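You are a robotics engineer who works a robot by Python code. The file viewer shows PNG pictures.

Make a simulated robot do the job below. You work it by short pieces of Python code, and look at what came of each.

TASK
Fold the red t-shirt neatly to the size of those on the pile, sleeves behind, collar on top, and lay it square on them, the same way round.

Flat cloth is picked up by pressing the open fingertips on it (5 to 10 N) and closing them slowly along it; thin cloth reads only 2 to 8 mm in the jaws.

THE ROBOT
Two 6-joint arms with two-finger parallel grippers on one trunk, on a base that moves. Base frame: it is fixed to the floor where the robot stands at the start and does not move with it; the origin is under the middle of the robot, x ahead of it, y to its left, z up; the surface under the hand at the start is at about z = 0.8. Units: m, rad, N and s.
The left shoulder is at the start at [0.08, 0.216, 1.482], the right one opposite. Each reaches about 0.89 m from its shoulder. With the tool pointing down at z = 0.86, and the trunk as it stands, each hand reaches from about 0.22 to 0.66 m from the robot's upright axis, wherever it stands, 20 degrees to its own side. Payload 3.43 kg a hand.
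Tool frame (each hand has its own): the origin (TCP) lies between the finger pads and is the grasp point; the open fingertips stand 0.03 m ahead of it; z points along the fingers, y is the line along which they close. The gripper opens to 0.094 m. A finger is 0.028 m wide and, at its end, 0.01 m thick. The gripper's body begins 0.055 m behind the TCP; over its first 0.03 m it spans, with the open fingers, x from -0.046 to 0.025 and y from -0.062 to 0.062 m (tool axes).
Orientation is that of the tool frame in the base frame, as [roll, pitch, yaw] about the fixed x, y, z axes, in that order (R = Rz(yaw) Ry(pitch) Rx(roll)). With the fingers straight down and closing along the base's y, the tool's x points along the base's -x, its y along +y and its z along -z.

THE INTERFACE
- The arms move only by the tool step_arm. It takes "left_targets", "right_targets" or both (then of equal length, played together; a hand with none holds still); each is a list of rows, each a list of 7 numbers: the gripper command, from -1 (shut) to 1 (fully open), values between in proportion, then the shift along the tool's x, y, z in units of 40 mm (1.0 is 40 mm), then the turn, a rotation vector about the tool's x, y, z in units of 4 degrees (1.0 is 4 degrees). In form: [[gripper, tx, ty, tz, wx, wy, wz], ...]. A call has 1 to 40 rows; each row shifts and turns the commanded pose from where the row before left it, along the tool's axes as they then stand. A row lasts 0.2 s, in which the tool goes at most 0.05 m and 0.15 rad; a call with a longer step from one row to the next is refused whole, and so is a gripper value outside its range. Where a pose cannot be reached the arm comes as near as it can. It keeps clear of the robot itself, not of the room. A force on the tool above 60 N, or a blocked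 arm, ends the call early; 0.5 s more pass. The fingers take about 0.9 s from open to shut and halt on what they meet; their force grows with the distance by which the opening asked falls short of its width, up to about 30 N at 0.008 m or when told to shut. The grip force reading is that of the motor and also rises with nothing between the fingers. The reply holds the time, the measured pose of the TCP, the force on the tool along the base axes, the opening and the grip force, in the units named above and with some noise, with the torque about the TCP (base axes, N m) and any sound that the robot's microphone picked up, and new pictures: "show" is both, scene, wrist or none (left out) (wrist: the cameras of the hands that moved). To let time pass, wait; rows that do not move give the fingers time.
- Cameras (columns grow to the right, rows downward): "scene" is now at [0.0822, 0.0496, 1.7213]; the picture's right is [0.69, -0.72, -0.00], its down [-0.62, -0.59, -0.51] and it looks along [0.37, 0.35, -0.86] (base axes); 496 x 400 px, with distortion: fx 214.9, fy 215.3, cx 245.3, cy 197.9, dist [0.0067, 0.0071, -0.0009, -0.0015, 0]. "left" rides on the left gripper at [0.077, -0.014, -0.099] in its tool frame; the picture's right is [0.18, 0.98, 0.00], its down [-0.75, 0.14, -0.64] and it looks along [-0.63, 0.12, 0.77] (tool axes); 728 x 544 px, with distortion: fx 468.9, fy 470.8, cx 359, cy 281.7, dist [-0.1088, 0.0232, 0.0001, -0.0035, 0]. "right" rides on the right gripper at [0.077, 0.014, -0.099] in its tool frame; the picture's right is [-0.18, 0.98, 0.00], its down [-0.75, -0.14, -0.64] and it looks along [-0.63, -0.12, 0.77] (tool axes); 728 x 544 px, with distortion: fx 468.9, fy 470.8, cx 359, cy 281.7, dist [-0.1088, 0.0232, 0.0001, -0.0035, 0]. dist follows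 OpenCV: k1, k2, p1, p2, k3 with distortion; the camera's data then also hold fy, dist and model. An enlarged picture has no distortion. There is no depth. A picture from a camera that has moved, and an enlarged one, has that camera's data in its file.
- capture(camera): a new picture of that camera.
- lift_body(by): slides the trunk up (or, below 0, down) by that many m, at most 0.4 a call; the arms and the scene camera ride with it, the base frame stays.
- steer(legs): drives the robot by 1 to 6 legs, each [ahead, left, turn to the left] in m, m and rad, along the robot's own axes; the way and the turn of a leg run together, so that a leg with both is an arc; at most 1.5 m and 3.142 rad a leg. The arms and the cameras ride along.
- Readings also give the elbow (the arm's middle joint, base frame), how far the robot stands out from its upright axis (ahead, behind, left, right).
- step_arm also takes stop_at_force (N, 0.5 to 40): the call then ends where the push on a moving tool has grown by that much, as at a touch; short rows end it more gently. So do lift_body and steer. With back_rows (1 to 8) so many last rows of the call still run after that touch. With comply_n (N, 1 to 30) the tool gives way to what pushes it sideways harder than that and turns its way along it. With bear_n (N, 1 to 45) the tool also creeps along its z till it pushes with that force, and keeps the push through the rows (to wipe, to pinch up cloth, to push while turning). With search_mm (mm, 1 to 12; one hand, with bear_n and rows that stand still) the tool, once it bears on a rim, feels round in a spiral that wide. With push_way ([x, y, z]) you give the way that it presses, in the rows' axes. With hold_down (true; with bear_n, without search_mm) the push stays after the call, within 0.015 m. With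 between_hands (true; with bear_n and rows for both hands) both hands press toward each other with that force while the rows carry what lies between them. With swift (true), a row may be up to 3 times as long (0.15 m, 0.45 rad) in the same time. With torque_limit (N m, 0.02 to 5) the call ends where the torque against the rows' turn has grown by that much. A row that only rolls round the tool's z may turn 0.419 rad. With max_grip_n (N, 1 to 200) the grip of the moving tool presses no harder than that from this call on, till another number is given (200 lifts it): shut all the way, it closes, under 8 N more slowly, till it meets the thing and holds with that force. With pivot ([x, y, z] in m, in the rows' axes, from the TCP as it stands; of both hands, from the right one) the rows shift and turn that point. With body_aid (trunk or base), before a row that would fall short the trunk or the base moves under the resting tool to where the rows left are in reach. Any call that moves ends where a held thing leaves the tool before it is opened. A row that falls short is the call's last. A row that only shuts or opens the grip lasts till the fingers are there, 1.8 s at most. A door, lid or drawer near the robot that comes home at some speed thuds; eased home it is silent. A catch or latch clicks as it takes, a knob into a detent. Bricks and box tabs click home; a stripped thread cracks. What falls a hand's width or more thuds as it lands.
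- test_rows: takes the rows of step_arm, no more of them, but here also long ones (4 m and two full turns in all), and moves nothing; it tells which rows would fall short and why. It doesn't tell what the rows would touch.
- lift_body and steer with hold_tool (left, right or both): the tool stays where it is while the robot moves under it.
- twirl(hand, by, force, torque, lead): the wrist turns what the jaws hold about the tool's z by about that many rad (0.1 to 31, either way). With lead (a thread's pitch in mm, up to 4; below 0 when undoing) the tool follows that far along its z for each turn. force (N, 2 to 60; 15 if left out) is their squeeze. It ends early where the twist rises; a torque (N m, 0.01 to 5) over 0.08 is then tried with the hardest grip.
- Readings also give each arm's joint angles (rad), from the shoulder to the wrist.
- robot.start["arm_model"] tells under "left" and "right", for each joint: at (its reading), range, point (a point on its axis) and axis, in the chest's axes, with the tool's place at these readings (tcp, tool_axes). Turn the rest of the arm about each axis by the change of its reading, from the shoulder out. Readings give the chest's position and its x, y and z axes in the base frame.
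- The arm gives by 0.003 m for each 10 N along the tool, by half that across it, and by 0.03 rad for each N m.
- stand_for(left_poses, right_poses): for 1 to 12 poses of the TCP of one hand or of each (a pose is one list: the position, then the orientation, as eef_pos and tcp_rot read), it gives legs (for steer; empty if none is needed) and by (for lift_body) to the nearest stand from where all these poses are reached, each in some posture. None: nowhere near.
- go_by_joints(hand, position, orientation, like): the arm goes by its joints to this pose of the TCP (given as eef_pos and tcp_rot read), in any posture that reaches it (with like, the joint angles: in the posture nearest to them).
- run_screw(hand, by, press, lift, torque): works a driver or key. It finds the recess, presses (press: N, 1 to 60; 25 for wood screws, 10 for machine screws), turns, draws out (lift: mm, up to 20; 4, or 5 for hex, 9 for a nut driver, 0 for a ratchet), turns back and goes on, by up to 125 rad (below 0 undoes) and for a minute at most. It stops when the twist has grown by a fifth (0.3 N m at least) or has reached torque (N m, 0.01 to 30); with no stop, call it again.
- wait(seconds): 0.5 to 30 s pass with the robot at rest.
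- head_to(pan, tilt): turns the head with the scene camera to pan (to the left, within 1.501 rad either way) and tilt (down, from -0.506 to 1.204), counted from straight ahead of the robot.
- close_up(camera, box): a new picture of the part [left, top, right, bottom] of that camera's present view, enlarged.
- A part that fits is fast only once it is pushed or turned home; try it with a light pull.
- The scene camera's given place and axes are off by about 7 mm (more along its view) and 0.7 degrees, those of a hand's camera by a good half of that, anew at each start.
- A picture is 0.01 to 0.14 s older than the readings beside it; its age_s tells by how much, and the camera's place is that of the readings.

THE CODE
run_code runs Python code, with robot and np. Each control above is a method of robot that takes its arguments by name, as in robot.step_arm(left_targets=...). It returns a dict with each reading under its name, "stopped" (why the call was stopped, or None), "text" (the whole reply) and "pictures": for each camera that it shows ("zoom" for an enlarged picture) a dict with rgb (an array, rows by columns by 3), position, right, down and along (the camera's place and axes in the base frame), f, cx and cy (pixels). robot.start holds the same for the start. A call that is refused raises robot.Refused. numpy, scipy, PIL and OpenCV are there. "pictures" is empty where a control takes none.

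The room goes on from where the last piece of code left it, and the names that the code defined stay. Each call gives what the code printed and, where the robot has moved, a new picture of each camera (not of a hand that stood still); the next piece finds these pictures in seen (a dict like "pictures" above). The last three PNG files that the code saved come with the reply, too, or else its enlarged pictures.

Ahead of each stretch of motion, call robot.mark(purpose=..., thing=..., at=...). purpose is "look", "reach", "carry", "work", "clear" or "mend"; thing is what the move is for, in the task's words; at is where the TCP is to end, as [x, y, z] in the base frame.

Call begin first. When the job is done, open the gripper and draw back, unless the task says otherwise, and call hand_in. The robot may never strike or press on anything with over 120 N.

Request:
begin()

```text
The code runs in /workdir/runs/start0.
clock: 0.0
left_eef_pos: [0.4089, 0.4541, 1.0119]
left_tcp_rot: [3.142, 0.0, -3.14]
left_contact_force: [0.0, 0.0, 0.0]
left_ft_torque: [0.0, 0.0, 0.0]
left_gripper_width: 0.094
left_grasp_force: 0.0
left_joint angles: [0.627, 0.171, 0.0, 1.789, 0.0, -1.958, -0.627]
left_elbow: [0.159, 0.273, 1.131]
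right_eef_pos: [0.5336, 0.0311, 1.0772]
right_tcp_rot: [-3.142, 0.0, -3.142]
right_contact_force: [0.0, 0.0, 0.0]
right_ft_torque: [0.0, 0.0, 0.0]
right_gripper_width: 0.094
right_grasp_force: 0.1
right_joint angles: [-0.499, 0.517, 0.0, 1.478, -0.002, -1.995, 0.497]
right_elbow: [0.266, -0.115, 1.185]
trunk travel left (down, up): [-0.814, 0.026]
robot x, y, heading: [0.0011, -0.0007, 0.002]
stands out: [0.59, 0.33, 0.52, 0.31]
chest position: [0.0003, 0.0002, 1.4819]
chest axes: [[1.0, 0.0, -0.0002], [0.0, 1.0, -0.0001], [0.0002, 0.0001, 1.0]]
head pan, tilt: [0.761, 1.037]
at 0 s; pictures: scene, right, left
```

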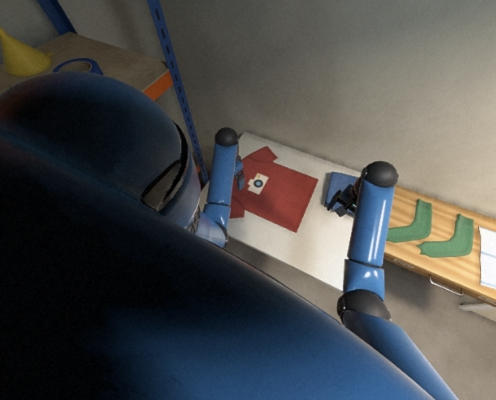

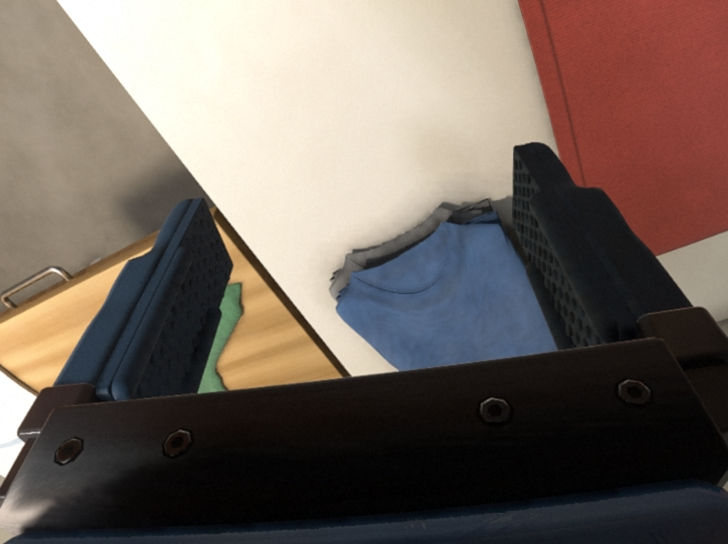

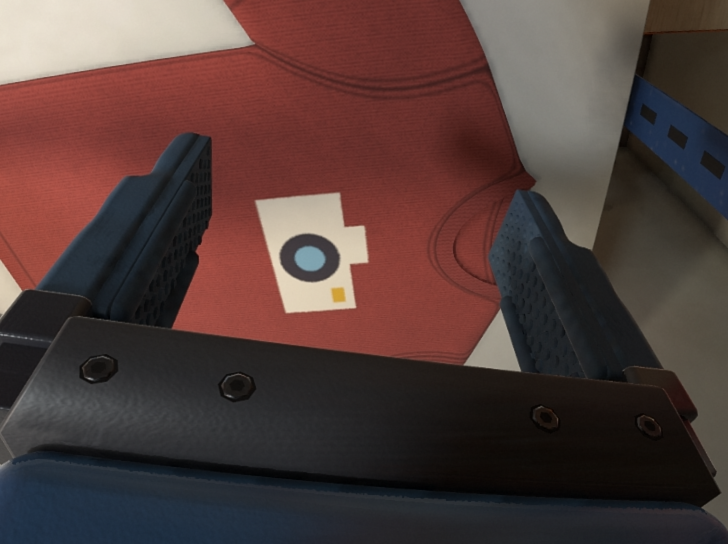

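```python
print(robot.start.keys())
for k,v in robot.start.items():
    if k not in ('pictures','text'): print(k, v)
for c,p in robot.start['pictures'].items():
    print(c,{k:v for k,v in p.items() if k!='rgb'})
r=robot.close_up(camera='scene',box=[190,110,400,280])
print({k:v for k,v in r['pictures']['zoom'].items() if k!='rgb'}, r['pictures']['zoom']['rgb'].shape)
```

```text
dict_keys(['stopped', 'text', 'clock', 'left_eef_pos', 'left_tcp_rot', 'left_contact_force', 'left_ft_torque', 'left_gripper_width', 'left_grasp_force', 'left_joint angles', 'left_elbow', 'right_eef_pos', 'right_tcp_rot', 'right_contact_force', 'right_ft_torque', 'right_gripper_width', 'right_grasp_force', 'right_joint angles', 'right_elbow', 'trunk travel left (down, up)', 'robot x, y, heading', 'stands out', 'chest position', 'chest axes', 'head pan, tilt', 'pictures', 'arm_model'])
stopped None
clock 0.0
left_eef_pos [0.4089, 0.4541, 1.0119]
left_tcp_rot [3.142, 0.0, -3.14]
left_contact_force [0.0, 0.0, 0.0]
left_ft_torque [0.0, 0.0, 0.0]
left_gripper_width 0.094
left_grasp_force 0.0
left_joint angles [0.627, 0.171, 0.0, 1.789, 0.0, -1.958, -0.627]
left_elbow [0.159, 0.273, 1.131]
right_eef_pos [0.5336, 0.0311, 1.0772]
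right_tcp_rot [-3.142, 0.0, -3.142]
right_contact_force [0.0, 0.0, 0.0]
right_ft_torque [0.0, 0.0, 0.0]
right_gripper_width 0.094
right_grasp_force 0.1
right_joint angles [-0.499, 0.517, 0.0, 1.478, -0.002, -1.995, 0.497]
right_elbow [0.266, -0.115, 1.185]
trunk travel left (down, up) [-0.814, 0.026]
robot x, y, heading [0.0011, -0.0007, 0.002]
stands out [0.59, 0.33, 0.52, 0.31]
chest position [0.0003, 0.0002, 1.4819]
chest axes [[1.0, 0.0, -0.0002], [0.0, 1.0, -0.0001], [0.0002, 0.0001, 1.0]]
head pan, tilt [0.761, 1.037]
arm_model {'left': {'at': [0.62745, 0.17052, 0.0, 1.78861, -0.00017, -1.95861, -0.62588], 'range': [[-1.8675, 1.8675], [-1.15192, 2.16421], [0.0, 0.0], [0.03491, 2.56563], [-2.86234, 2.86234], [-2.00713, 2.00713], [-3.00197, 3.00197]], 'point': [[0.0797, 0.2155, 0.1021], [0.0797, 0.2155, 0.0002], [0.0946, 0.2263, -0.1069], [0.1591, 0.273, -0.3506], [0.2465, 0.3365, -0.3464], [0.4083, 0.4538, -0.2646], [0.4084, 0.4538, -0.3346]], 'axis': [[-0.0002, -0.0001, 1.0], [0.587, -0.8096, 0.0], [0.0, 0.0, 0.0], [0.587, -0.8096, 0.0], [-0.7492, -0.5433, -0.3789], [0.5871, -0.8095, -0.0001], [-0.0005, -0.0005, 1.0]], 'slides': [False, False, False, False, False, False, False], 'tcp': [0.4084, 0.4539, -0.4696], 'tool_axes': [[-1.0, -0.0016, -0.0005], [-0.0016, 1.0, 0.0005], [0.0005, 0.0005, -1.0]]}, 'right': {'at': [-0.49864, 0.51732, 0.0, 1.47812, -0.00122, -1.99509, 0.49759], 'range': [[-1.8675, 1.8675], [-1.15192, 2.16421], [0.0, 0.0], [0.03491, 2.56563], [-2.86234, 2.86234], [-2.00713, 2.00713], [-3.00197, 3.00197]], 'point': [[0.0797, -0.2158, 0.1021], [0.0797, -0.2158, 0.0002], [0.1269, -0.1901, -0.0943], [0.2654, -0.1147, -0.2965], [0.3601, -0.0631, -0.2883], [0.5329, 0.031, -0.1993], [0.533, 0.031, -0.2693]], 'axis': [[0.0002, 0.0001, -1.0], [0.4782, -0.8782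, 0.0], [0.0, 0.0, 0.0], [0.4782, -0.8782, 0.0], [0.8001, 0.4357, 0.4123], [0.4778, -0.8785, 0.0011], [0.0011, -0.0007, -1.0]], 'slides': [False, False, False, False, False, False, False], 'tcp': [0.5331, 0.0309, -0.4043], 'tool_axes': [[-1.0, -0.0006, -0.0011], [-0.0006, 1.0, -0.0007], [0.0011, -0.0007, -1.0]]}}
scene {'position': array([0.0822, 0.0496, 1.7213]), 'right': array([ 6.899e-01, -7.239e-01, -1.000e-04]), 'down': array([-0.6229, -0.5936, -0.5095]), 'along': array([ 0.3688,  0.3516, -0.8604]), 'f': 214.9, 'cx': 245.3, 'cy': 197.9, 'fy': 215.3, 'dist': array([ 0.0067,  0.0071, -0.0009, -0.0015,  0.    ]), 'model': 'radial', 'age_s': 0.054}
right {'position': array([0.4558, 0.045 , 1.1769]), 'right': array([ 1.844e-01,  9.828e-01, -1.000e-04]), 'down': array([ 0.7525, -0.141 ,  0.6433]), 'along': array([ 0.6321, -0.1187, -0.7657]), 'f': 468.9, 'cx': 359.0, 'cy': 281.7, 'fy': 470.8, 'dist': array([-1.088e-01,  2.320e-02,  1.000e-04, -3.500e-03,  0.000e+00]), 'model': 'radial', 'age_s': 0.044}
left {'position': array([0.3327, 0.4399, 1.1118]), 'right': array([-1.847e-01,  9.828e-01,  7.000e-04]), 'down': array([0.7529, 0.1411, 0.6428]), 'along': array([ 0.6317,  0.1193, -0.766 ]), 'f': 468.9, 'cx': 359.0, 'cy': 281.7, 'fy': 470.8, 'dist': array([-1.088e-01,  2.320e-02,  1.000e-04, -3.500e-03,  0.000e+00]), 'model': 'radial', 'age_s': 0.031}
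{'position': array([0.0822, 0.0496, 1.7213]), 'right': array([ 6.899e-01, -7.239e-01, -1.000e-04]), 'down': array([-0.6229, -0.5936, -0.5095]), 'along': array([ 0.3688,  0.3516, -0.8604]), 'f': 499.8, 'cx': 132.6, 'cy': 203.5, 'age_s': 0.054} (394, 496, 3)
at 0 s; pictures: 002_zoom.png
```

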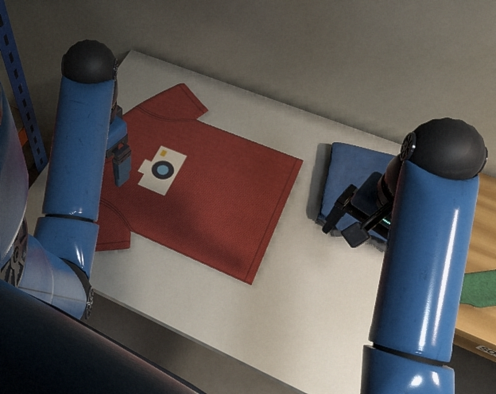

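```python
import cv2
from PIL import Image, ImageDraw
from scipy.spatial.transform import Rotation as Rot
def proj(p,P):
    P=np.asarray(P,float); d=P-p['position']
    x=d@p['right']; y=d@p['down']; z=d@p['along']
    z=np.where(z<1e-3,np.nan,z)
    x=x/z; y=y/z
    if 'dist' in p:
        k1,k2,p1,p2,k3=p['dist']; r2=x*x+y*y
        bad=r2>3
        f=1+k1*r2+k2*r2**2+k3*r2**3
        x,y=x*f+2*p1*x*y+p2*(r2+2*x*x), y*f+p1*(r2+2*y*y)+2*p2*x*y
        x=np.where(bad,np.nan,x)
    return np.stack([p['cx']+p['f']*x,p['cy']+p.get('fy',p['f'])*y],-1)
def ray(p,u,v):
    K=np.array([[p['f'],0,p['cx']],[0,p.get('fy',p['f']),p['cy']],[0,0,1.]])
    n=cv2.undistortPointsIter(np.array([[[u,v]]],float),K,np.array(p.get('dist',np.zeros(5)),float),None,None,(3,100,1e-9))[0,0]
    d=n[0]*p['right']+n[1]*p['down']+p['along']
    return d/np.linalg.norm(d)
def bp(p,u,v,z=0.8):
    d=ray(p,u,v); t=(z-p['position'][2])/d[2]
    return p['position']+t*d
def ortho(p,z=0.8,xr=(0.15,0.9),yr=(-0.25,0.8),s=1000,grid=0.05,name=None,gain=1.0):
    # up = +x, left = +y
    W=int((yr[1]-yr[0])*s);H=int((xr[1]-xr[0])*s)
    Y,X=np.meshgrid(yr[1]-np.arange(W)/s,xr[1]-np.arange(H)/s)
    uv=proj(p,np.stack([X,Y,np.full_like(X,z)],-1))
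    uv=np.nan_to_num(uv,nan=-10).astype(np.float32)
    im=cv2.remap(np.ascontiguousarray(p['rgb']),uv[...,0],uv[...,1],cv2.INTER_CUBIC)
    im=np.clip(im.astype(float)*gain,0,255).astype(np.uint8)
    if grid:
        o=im.copy()
        for x in np.arange(np.ceil(xr[0]/grid)*grid,xr[1],grid):
            v=int(round((xr[1]-x)*s)); cv2.line(o,(0,v),(W,v),(0,255,255),1); cv2.putText(im,'%.2f'%x,(2,v-2),0,0.4,(255,255,0),1);cv2.putText(o,'%.2f'%x,(2,v-2),0,0.4,(255,255,0),1)
        for y in np.arange(np.ceil(yr[0]/grid)*grid,yr[1],grid):
            u=int(round((yr[1]-y)*s)); cv2.line(o,(u,0),(u,H),(0,255,255),1); cv2.putText(im,'%.2f'%y,(u+2,12),0,0.4,(255,255,0),1);cv2.putText(o,'%.2f'%y,(u+2,12),0,0.4,(255,255,0),1)
        im=cv2.addWeighted(im,0.72,o,0.28,0)
    if name: Image.fromarray(im).save(name)
    return im
S0=robot.start['pictures']
z0=r['pictures']['zoom']
ortho(z0,name='o1.png',gain=1.4)
ortho(S0['left'],name='o2.png')
ortho(S0['right'],name='o3.png')
```

```text
at 0 s; pictures: o1.png, o2.png, o3.png
```

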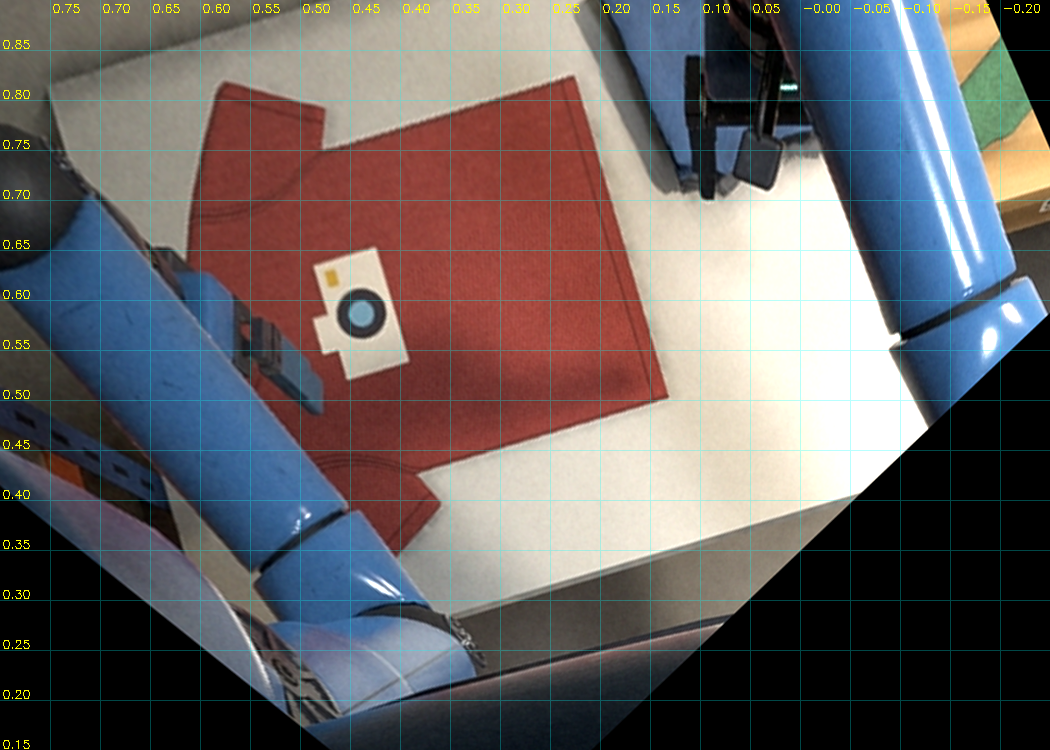

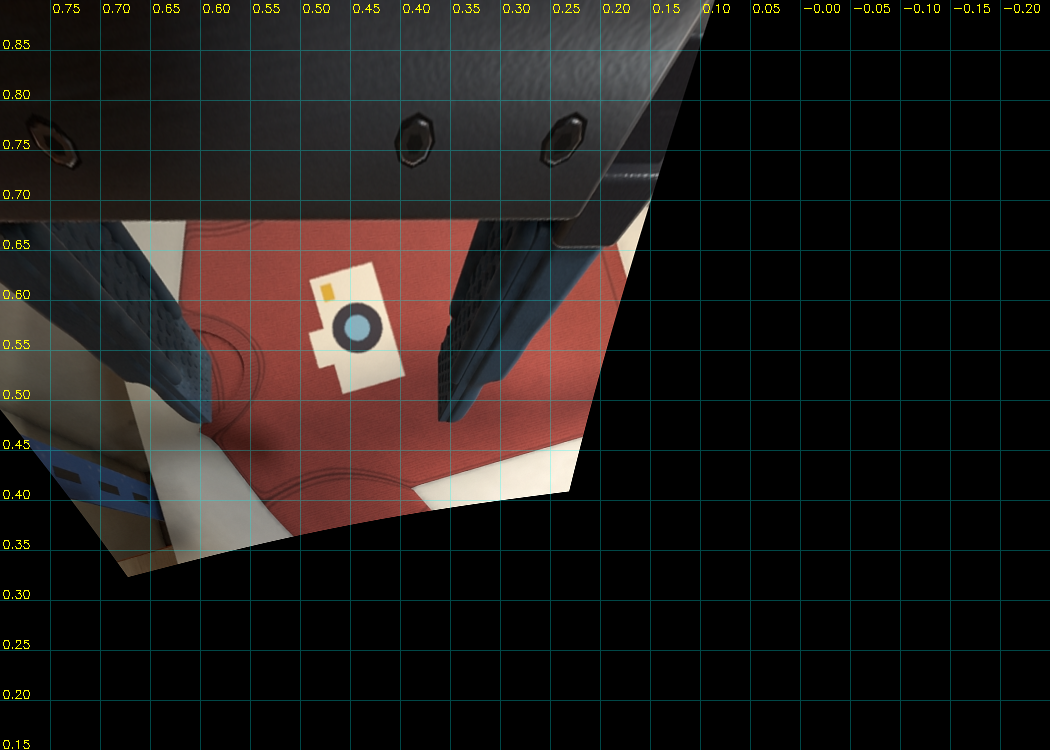

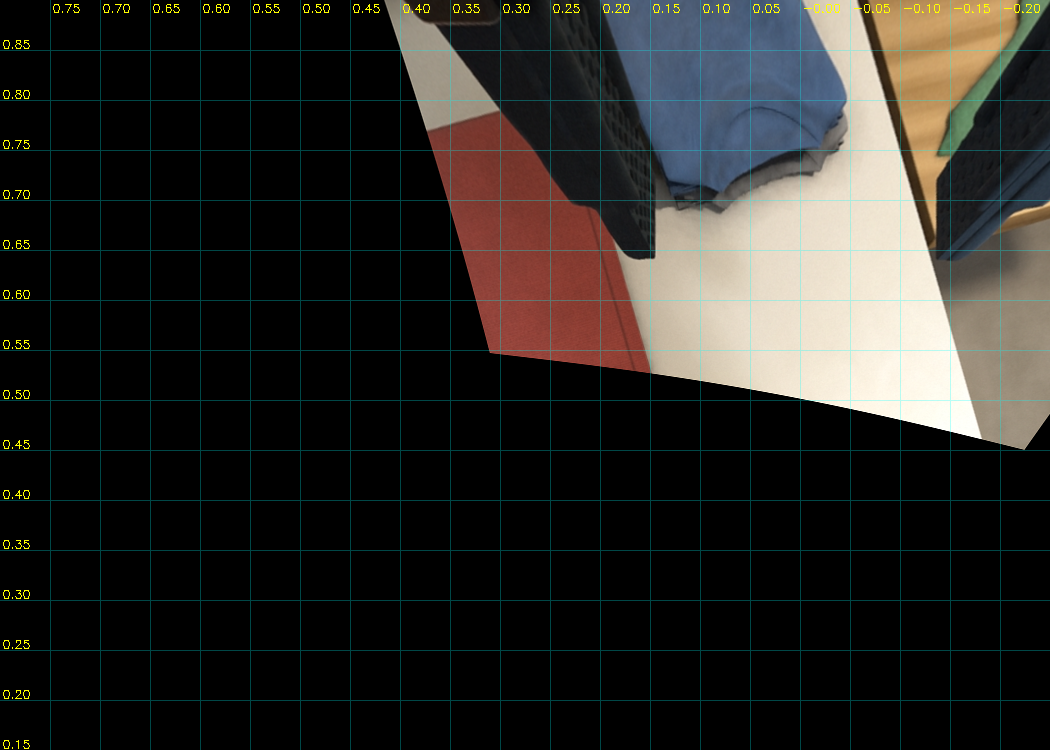

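```python
a=robot.close_up(camera='left',box=[380,130,600,340])
b=robot.close_up(camera='right',box=[310,170,570,380])
c=robot.close_up(camera='scene',box=[300,150,390,230])
```

```text
at 0 s; pictures: 003_zoom.png, 004_zoom.png, 005_zoom.png
```

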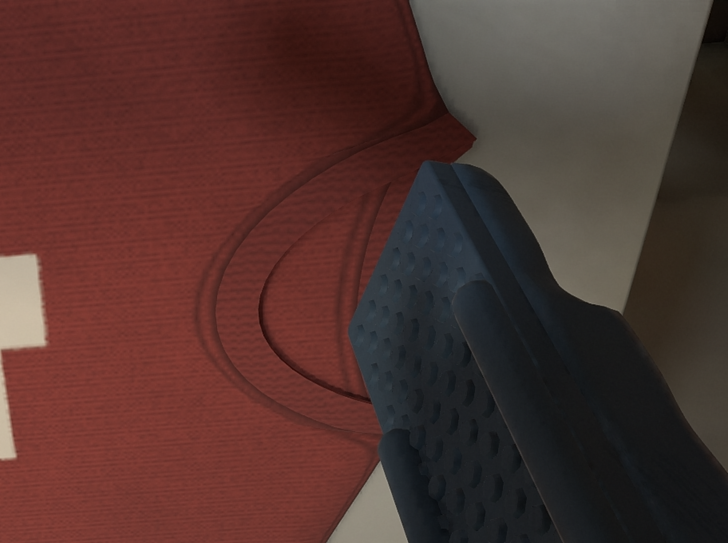

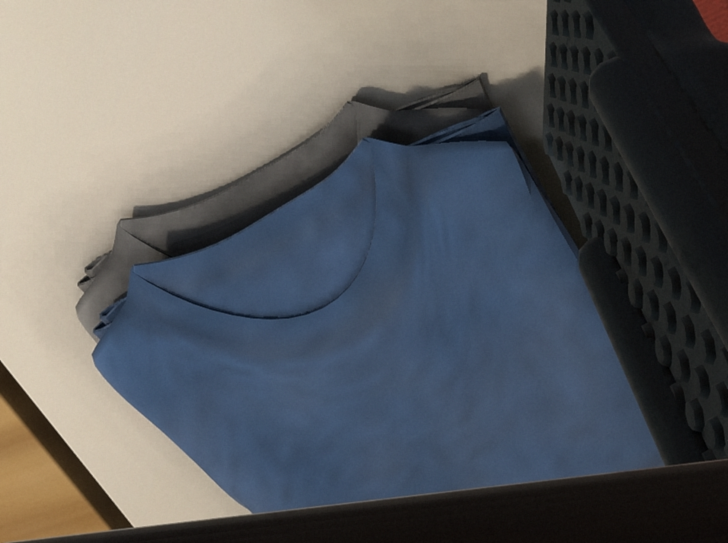

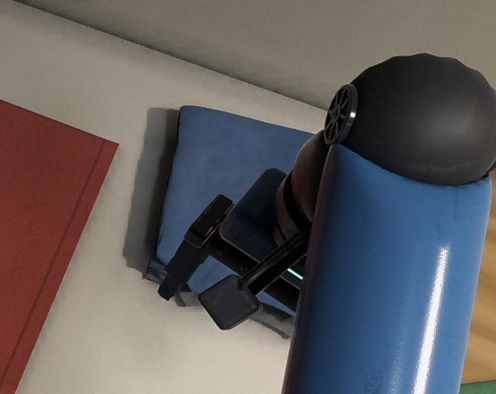

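```python
sc=robot.close_up(camera='scene',box=[0,0,260,210])['pictures']['zoom']
im=np.clip(255*(sc['rgb']/255.)**0.55,0,255).astype(np.uint8)
Image.fromarray(im).resize((992,800),Image.BICUBIC).save('g1.png')
sc2=robot.close_up(camera='scene',box=[200,190,496,400])['pictures']['zoom']
im=np.clip(255*(sc2['rgb']/255.)**0.6,0,255).astype(np.uint8)
Image.fromarray(im).resize((992,int(992*im.shape[0]/im.shape[1])),Image.BICUBIC).save('g2.png')
im=np.clip(255*(S0['left']['rgb']/255.)**0.55,0,255).astype(np.uint8)
Image.fromarray(im).save('g3.png')
```

```text
at 0 s; pictures: g1.png, g2.png, g3.png
```

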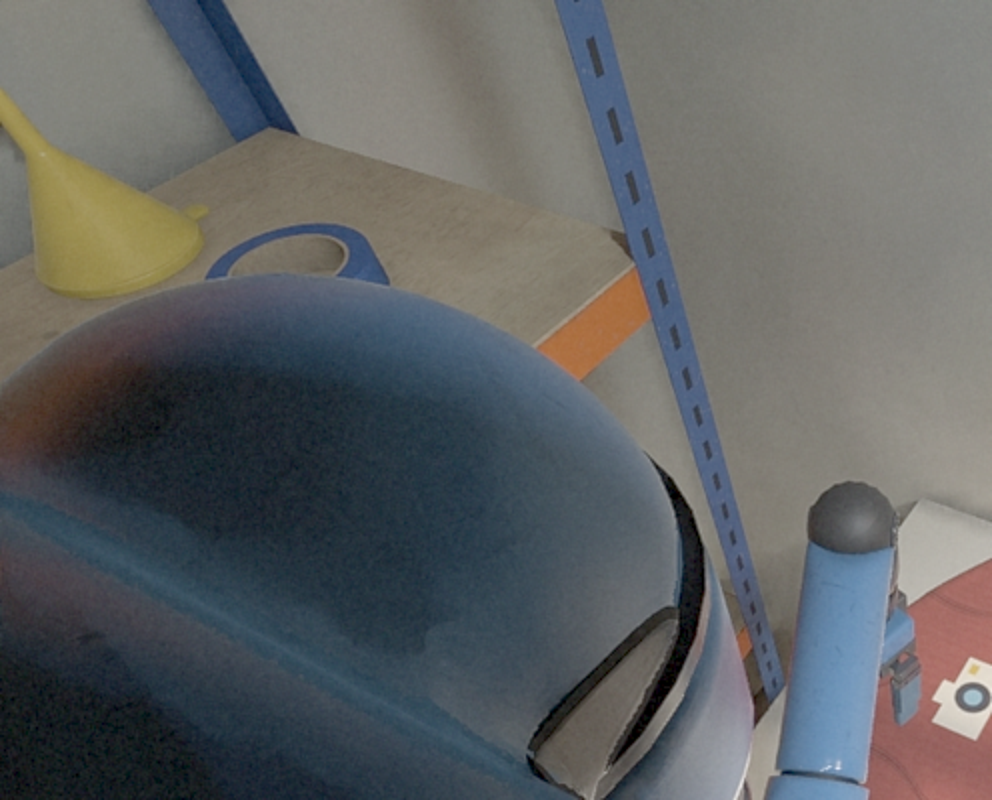

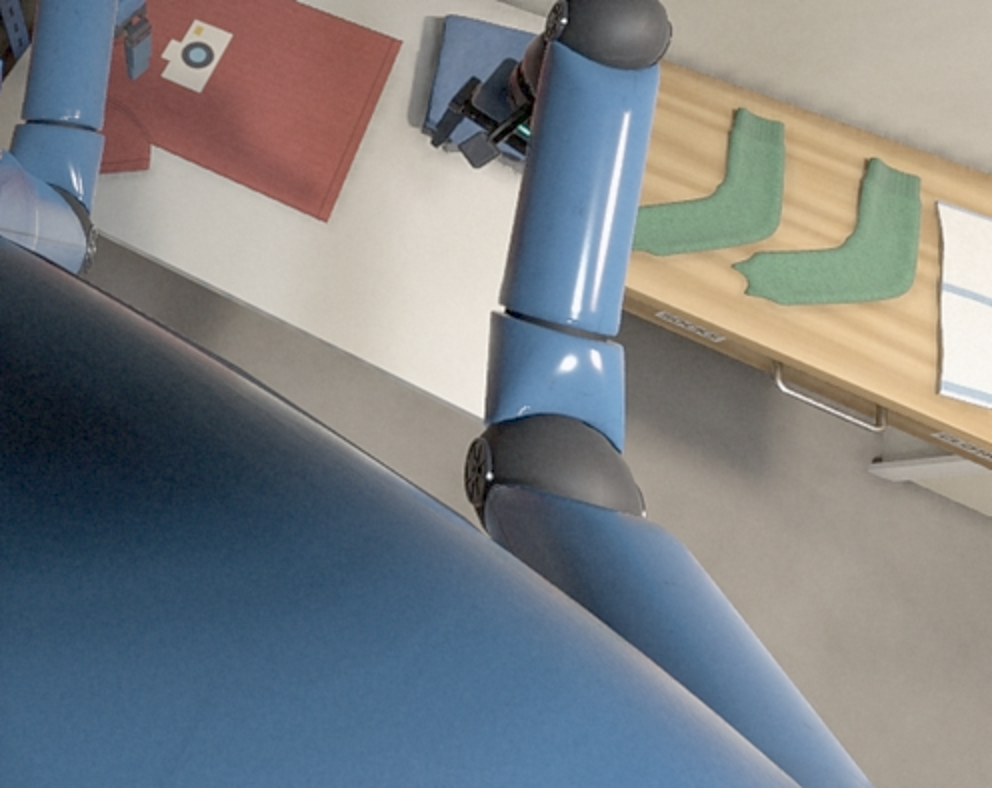

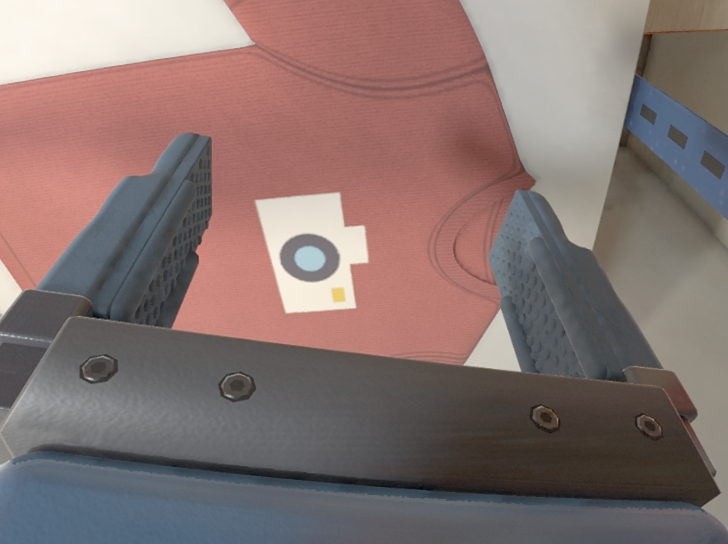

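```python
L=S0['left'];R_=S0['right'];SC=S0['scene']
def az(p,u,v):
    d=ray(p,u,v); h=np.hypot(d[0],d[1]); return np.degrees(np.arctan2(d[1],d[0])), d[2]/h
for uv in [(648,113),(677,136),(714,163)]: print('L',az(L,*uv))
for uv in [(596,57),(615,126),(632,187),(648,243),(662,291),(675,337),(687,378),(698,416),(708,451),(717,481)]: print('S',az(sc,uv[0]/2,uv[1]/2))
print('shelf corner',az(sc,636/2,264/2),az(sc,540/2,345/2),az(sc,270/2,128/2))
# print corners: left cam & scene
def tri(pairs):
    A=np.zeros((3,3));b=np.zeros(3)
    for p,u,v in pairs:
        d=ray(p,u,v);M=np.eye(3)-np.outer(d,d);A+=M;b+=M@p['position']
    X=np.linalg.solve(A,b)
    return X,[np.round(proj(p,X)-[u,v],1) for p,u,v in pairs]
print(tri([(L,310,258),(z0,162.5,170)]))
print(tri([(L,254,44),(z0,131,231)]))
for nm,p,uv in [('L edge',L,(648,0)),('L edge',L,(593,248)),('R edge',R_,(56,0)),('R edge',R_,(350,375)),('hem',R_,(518,0)),('hem',R_,(556,140)),('side',L,(0,84)),('side',L,(254,44))]:
    print(nm,bp(p,*uv).round(4))
```

```text
L (np.float64(72.58975455788277), np.float64(-1.354506050053605))
L (np.float64(72.5340181494843), np.float64(-1.184356565770003))
L (np.float64(72.77758314300468), np.float64(-1.0124411179942654))
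S (np.float64(61.647518201929), np.float64(-0.3349901418916404))
S (np.float64(61.66512148052264), np.float64(-0.3912608877454935))
S (np.float64(61.67087755356903), np.float64(-0.4472475675343181))
S (np.float64(61.65270694166116), np.float64(-0.5048249756865634))
S (np.float64(61.617002826405084), np.float64(-0.559733024604447))
S (np.float64(61.60737753529339), np.float64(-0.6178393108169048))
S (np.float64(61.56858511613906), np.float64(-0.6750582541585282))
S (np.float64(61.538180824519536), np.float64(-0.7332474843066596))
S (np.float64(61.51776215905968), np.float64(-0.7918622943516346))
S (np.float64(61.46404990955345), np.float64(-0.8466613606270065))
shelf corner (np.float64(62.76413990142167), np.float64(-0.5246892399382512)) (np.float64(70.44194360264821), np.float64(-0.589746496730075)) (np.float64(78.28011743630174), np.float64(-0.33995463657382324))
(array([0.59516338, 0.44543578, 0.77585957]), [array([1.1, 4.2]), array([-0.4,  1.6])])
(array([0.42155454, 0.38590302, 0.79353609]), [array([-3.6, 11.4]), array([-2.8,  2.1])])
L edge [0.3368 0.6217 0.8   ]
L edge [0.517  0.6762 0.8   ]
R edge [ 0.4614 -0.1816  0.8   ]
R edge [ 0.9158 -0.0529  0.8   ]
hem [0.5274 0.1493 0.8   ]
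hem [0.6424 0.1827 0.8   ]
side [0.4632 0.2181 0.8   ]
side [0.4125 0.3888 0.8   ]
at 0 s; pictures: none, as the robot has not moved
```

```python
robot.mark(purpose='look',thing='table, red t-shirt and pile',at=[0.5336,0.0311,1.0772])
r=robot.head_to(pan=0.05,tilt=1.1)
print(r['text'])
p=r['pictures']['scene']; S1=p
im=np.clip(255*(p['rgb']/255.)**0.7,0,255).astype(np.uint8)
Image.fromarray(im).resize((1240,1000),Image.BICUBIC).save('g1.png')
```

```text
clock: 1.5
left_eef_pos: [0.4089, 0.4541, 1.0119]
left_tcp_rot: [3.142, 0.0, -3.14]
left_contact_force: [-0.1, -0.1, -0.1]
left_ft_torque: [0.02, -0.01, 0.0]
left_gripper_width: 0.094
left_grasp_force: 0.1
left_joint angles: [0.627, 0.171, 0.0, 1.789, 0.0, -1.958, -0.627]
left_elbow: [0.159, 0.273, 1.131]
right_eef_pos: [0.5336, 0.0311, 1.0772]
right_tcp_rot: [-3.14, 0.0, -3.142]
right_contact_force: [0.1, 0.2, -0.4]
right_ft_torque: [-0.04, 0.02, -0.03]
right_gripper_width: 0.094
right_grasp_force: 0.0
right_joint angles: [-0.499, 0.517, 0.0, 1.478, -0.002, -1.995, 0.497]
right_elbow: [0.266, -0.115, 1.185]
trunk travel left (down, up): [-0.814, 0.026]
robot x, y, heading: [0.0011, -0.0007, 0.002]
stands out: [0.59, 0.33, 0.52, 0.31]
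chest position: [0.0003, 0.0002, 1.4819]
chest axes: [[1.0, 0.0, -0.0002], [0.0, 1.0, -0.0001], [0.0002, 0.0001, 1.0]]
head pan, tilt: [0.049, 1.101]
at 1 s; pictures: scene, g1.png
```

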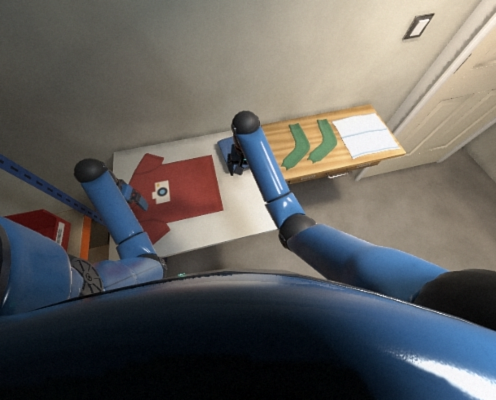

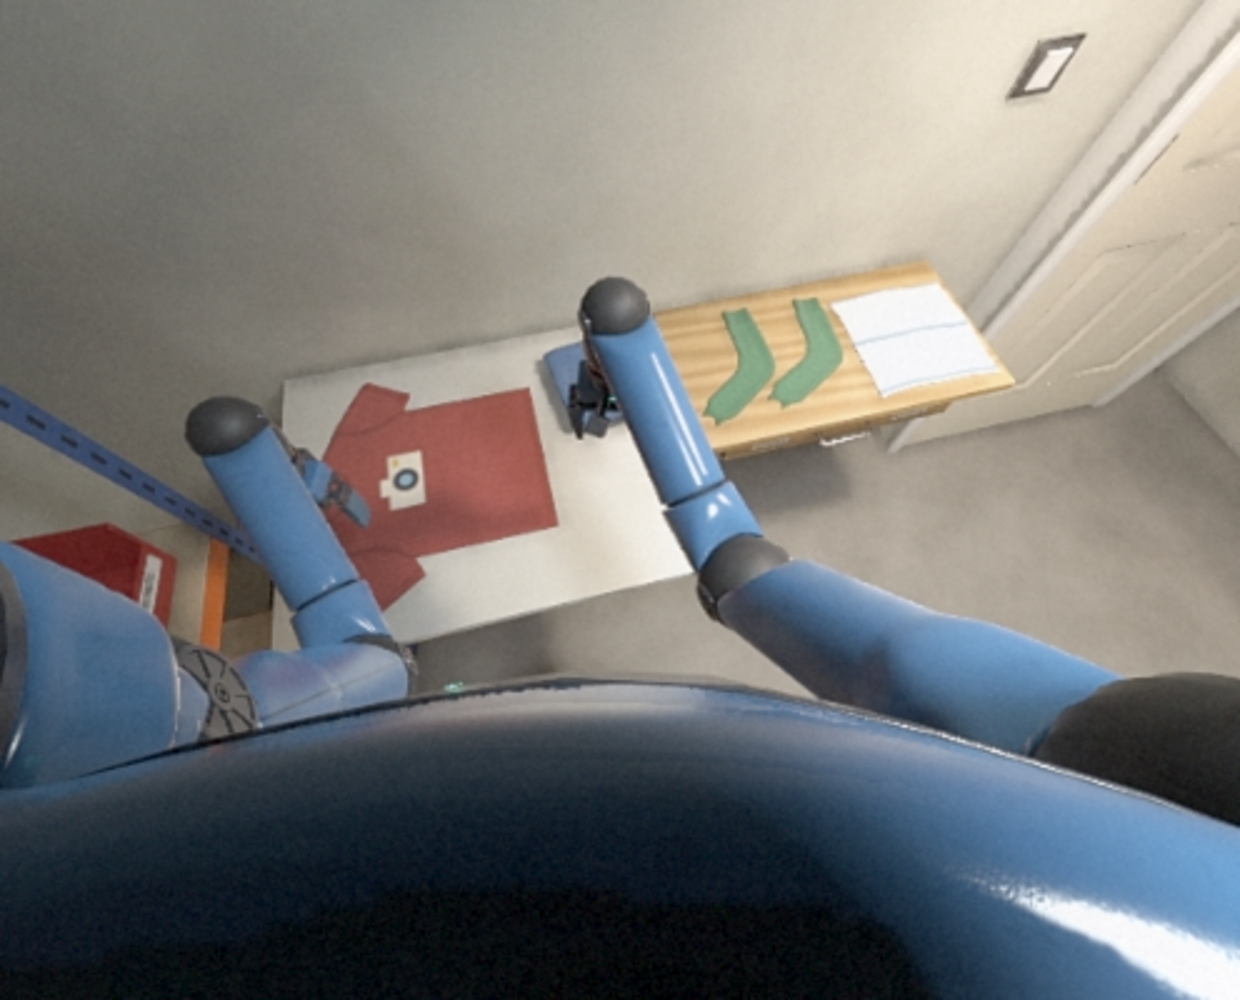

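```python
a=robot.close_up(camera='scene',box=[140,220,330,300])['pictures']['zoom']
im=np.clip(255*(a['rgb']/255.)**0.7,0,255).astype(np.uint8)
Image.fromarray(im).resize((im.shape[1]*2,im.shape[0]*2),Image.BICUBIC).save('g1.png')
b=robot.close_up(camera='scene',box=[105,120,275,260])['pictures']['zoom']
Image.fromarray(b['rgb']).resize((b['rgb'].shape[1]*2,b['rgb'].shape[0]*2),Image.BICUBIC).save('g2.png')
Z1=b
for uv in [(560,674),(700,675),(455,688)]:
    print([bp(S1,uv[0]/2.5,uv[1]/2.5,z).round(3) for z in (0,0.2,0.35)])
for uv in [(284,381),(570,327),(405,646),(690,573)]:
    print(bp(S1,uv[0]/2.5,uv[1]/2.5).round(3))
print(S1['position'])
```

```text
[array([0.345, 0.179, 0.   ]), array([0.316, 0.158, 0.2  ]), array([0.295, 0.143, 0.35 ])]
[array([ 0.363, -0.25 ,  0.   ]), array([ 0.332, -0.22 ,  0.2  ]), array([ 0.309, -0.198,  0.35 ])]
[array([0.29 , 0.492, 0.   ]), array([0.267, 0.435, 0.2  ]), array([0.25 , 0.392, 0.35 ])]
[0.797 0.739 0.8  ]
[0.982 0.145 0.8  ]
[0.262 0.36  0.8  ]
[ 0.413 -0.118  0.8  ]
[0.097  0.0035 1.7168]
at 1 s; pictures: g1.png, g2.png
```

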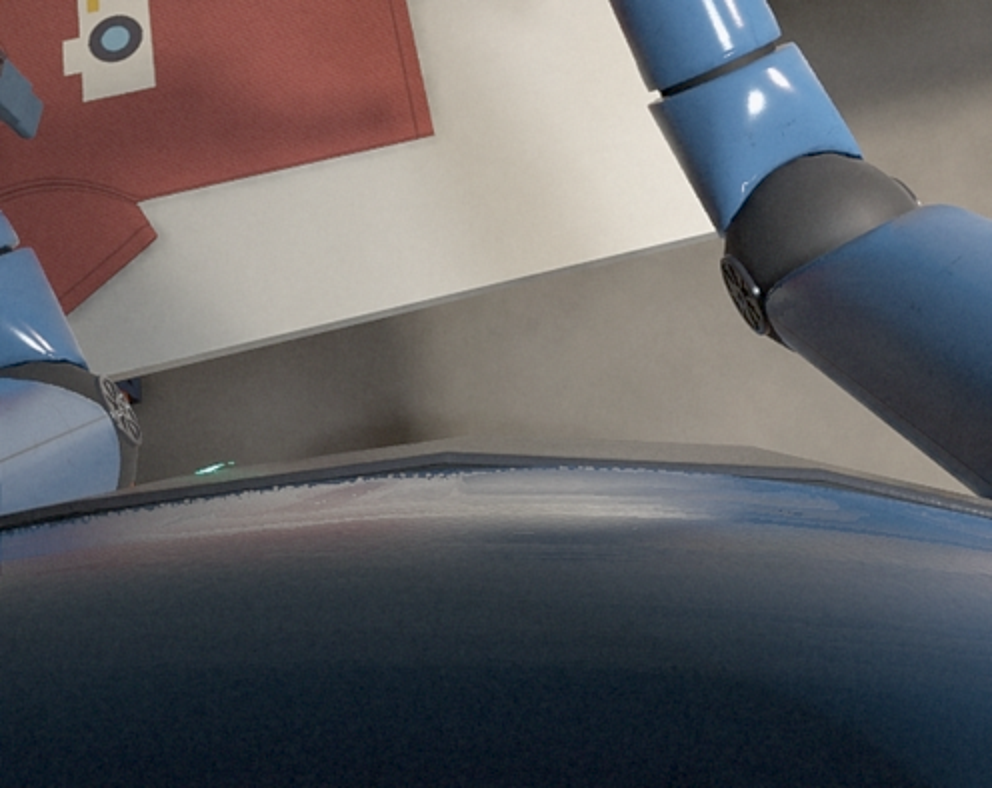

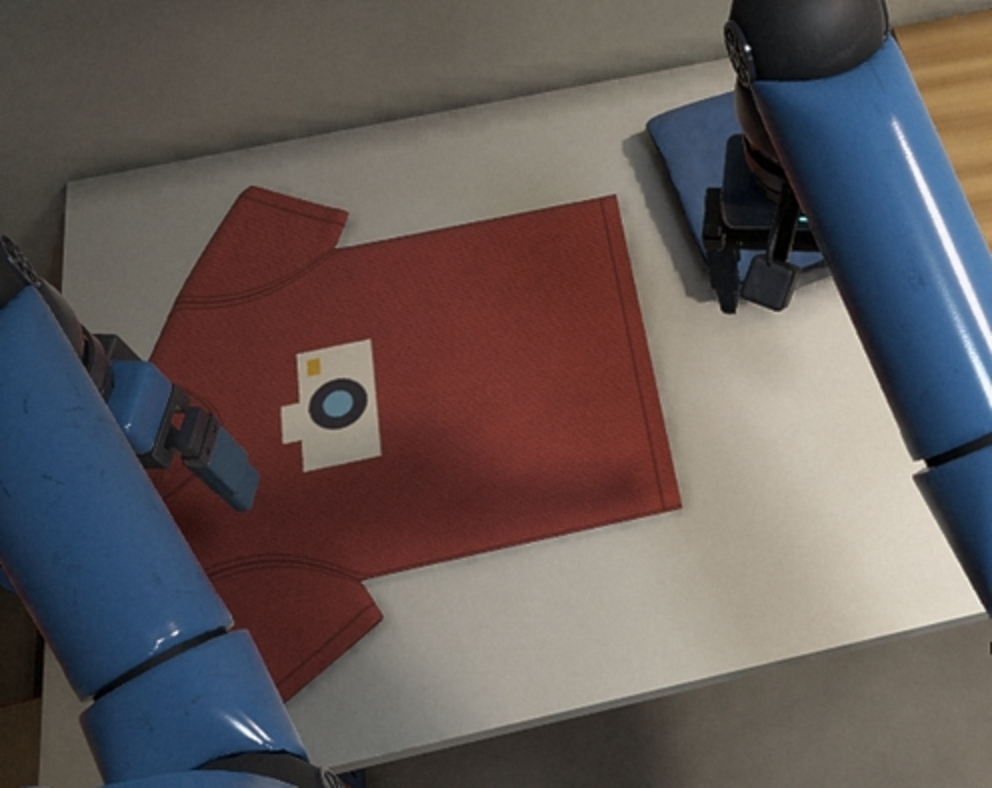

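```python
TH=np.radians(16.3)
Ua=np.array([np.cos(TH),np.sin(TH),0]);Ul=np.array([-np.sin(TH),np.cos(TH),0]);Uz=np.array([0,0,1.])
RT=np.stack([Ua,Ul,Uz],1)
def W(a,l=None,z=None):
    v=np.array(a,float) if l is None else np.array([a,l,z],float)
    return v@RT.T
def T(P): return np.asarray(P,float)@RT
def bt(p,u,v,z=0.8): return T(bp(p,u,v,z))
def ort(p,z=0.8,ar=(0.3,1.02),lr=(-0.35,0.55),s=1200,grid=0.05,name=None,gamma=0.8,marks=()):
    Wd=int((lr[1]-lr[0])*s);H=int((ar[1]-ar[0])*s)
    Y,X=np.meshgrid(lr[1]-np.arange(Wd)/s,ar[1]-np.arange(H)/s)
    uv=proj(p,np.stack([X,Y,np.full_like(X,z)],-1)@RT.T)
    uv=np.nan_to_num(uv,nan=-10).astype(np.float32)
    im=cv2.remap(np.ascontiguousarray(p['rgb']),uv[...,0],uv[...,1],cv2.INTER_CUBIC)
    im=np.clip(255*(im/255.)**gamma,0,255).astype(np.uint8)
    if grid:
        o=im.copy()
        for x in np.arange(np.ceil(ar[0]/grid)*grid,ar[1],grid):
            v=int(round((ar[1]-x)*s)); cv2.line(o,(0,v),(Wd,v),(0,255,255),1)
        for y in np.arange(np.ceil(lr[0]/grid)*grid,lr[1],grid):
            u=int(round((lr[1]-y)*s)); cv2.line(o,(u,0),(u,H),(0,255,255),1)
        im=cv2.addWeighted(im,0.75,o,0.25,0)
        for x in np.arange(np.ceil(ar[0]/grid)*grid,ar[1],grid):
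            cv2.putText(im,'%.2f'%x,(2,int(round((ar[1]-x)*s))-2),0,0.4,(255,255,0),1)
        for y in np.arange(np.ceil(lr[0]/grid)*grid,lr[1],grid):
            cv2.putText(im,'%.2f'%y,(int(round((lr[1]-y)*s))+2,12),0,0.4,(255,255,0),1)
    for m in marks:
        cv2.drawMarker(im,(int((lr[1]-m[1])*s),int((ar[1]-m[0])*s)),(0,255,0),0,12,1)
    if name: Image.fromarray(im).save(name)
    return im
ort(Z1,name='o1.png');ort(L,name='o2.png');ort(R_,name='o3.png')
pts={'hem far':(616,195),'hem near':(681,507),'armpit far':(336,249),'armpit near':(360,580),'cuff low far':(349,211),'cuff low near':(383,617),'tip far':(250,185),'shoulder far':(177,298),'lens':(338,403),'pile FL':(647,124)}
for k,(u,v) in pts.items(): print(k,bt(Z1,u/2,v/2).round(3))
for k,uv in {'lens':(310,258),'armpit near':(254,44),'shoulder near':(488,62),'neck near':(535,181),'neck base near':(519,171)}.items(): print('L',k,bt(L,*uv).round(3))
```

```text
hem far [ 0.838 -0.019  0.8  ]
hem near [ 0.508 -0.018  0.8  ]
armpit far [0.837 0.242 0.8  ]
armpit near [0.506 0.244 0.8  ]
cuff low far [0.878 0.228 0.8  ]
cuff low near [0.47  0.228 0.8  ]
tip far [0.931 0.317 0.8  ]
shoulder far [0.816 0.385 0.8  ]
lens [0.673 0.251 0.8  ]
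pile FL [ 0.917 -0.062  0.8  ]
L lens [0.674 0.265 0.8  ]
L armpit near [0.505 0.257 0.8  ]
L shoulder near [0.53  0.404 0.8  ]
L neck near [0.618 0.445 0.8  ]
L neck base near [0.609 0.432 0.8  ]
at 1 s; pictures: o1.png, o2.png, o3.png
```

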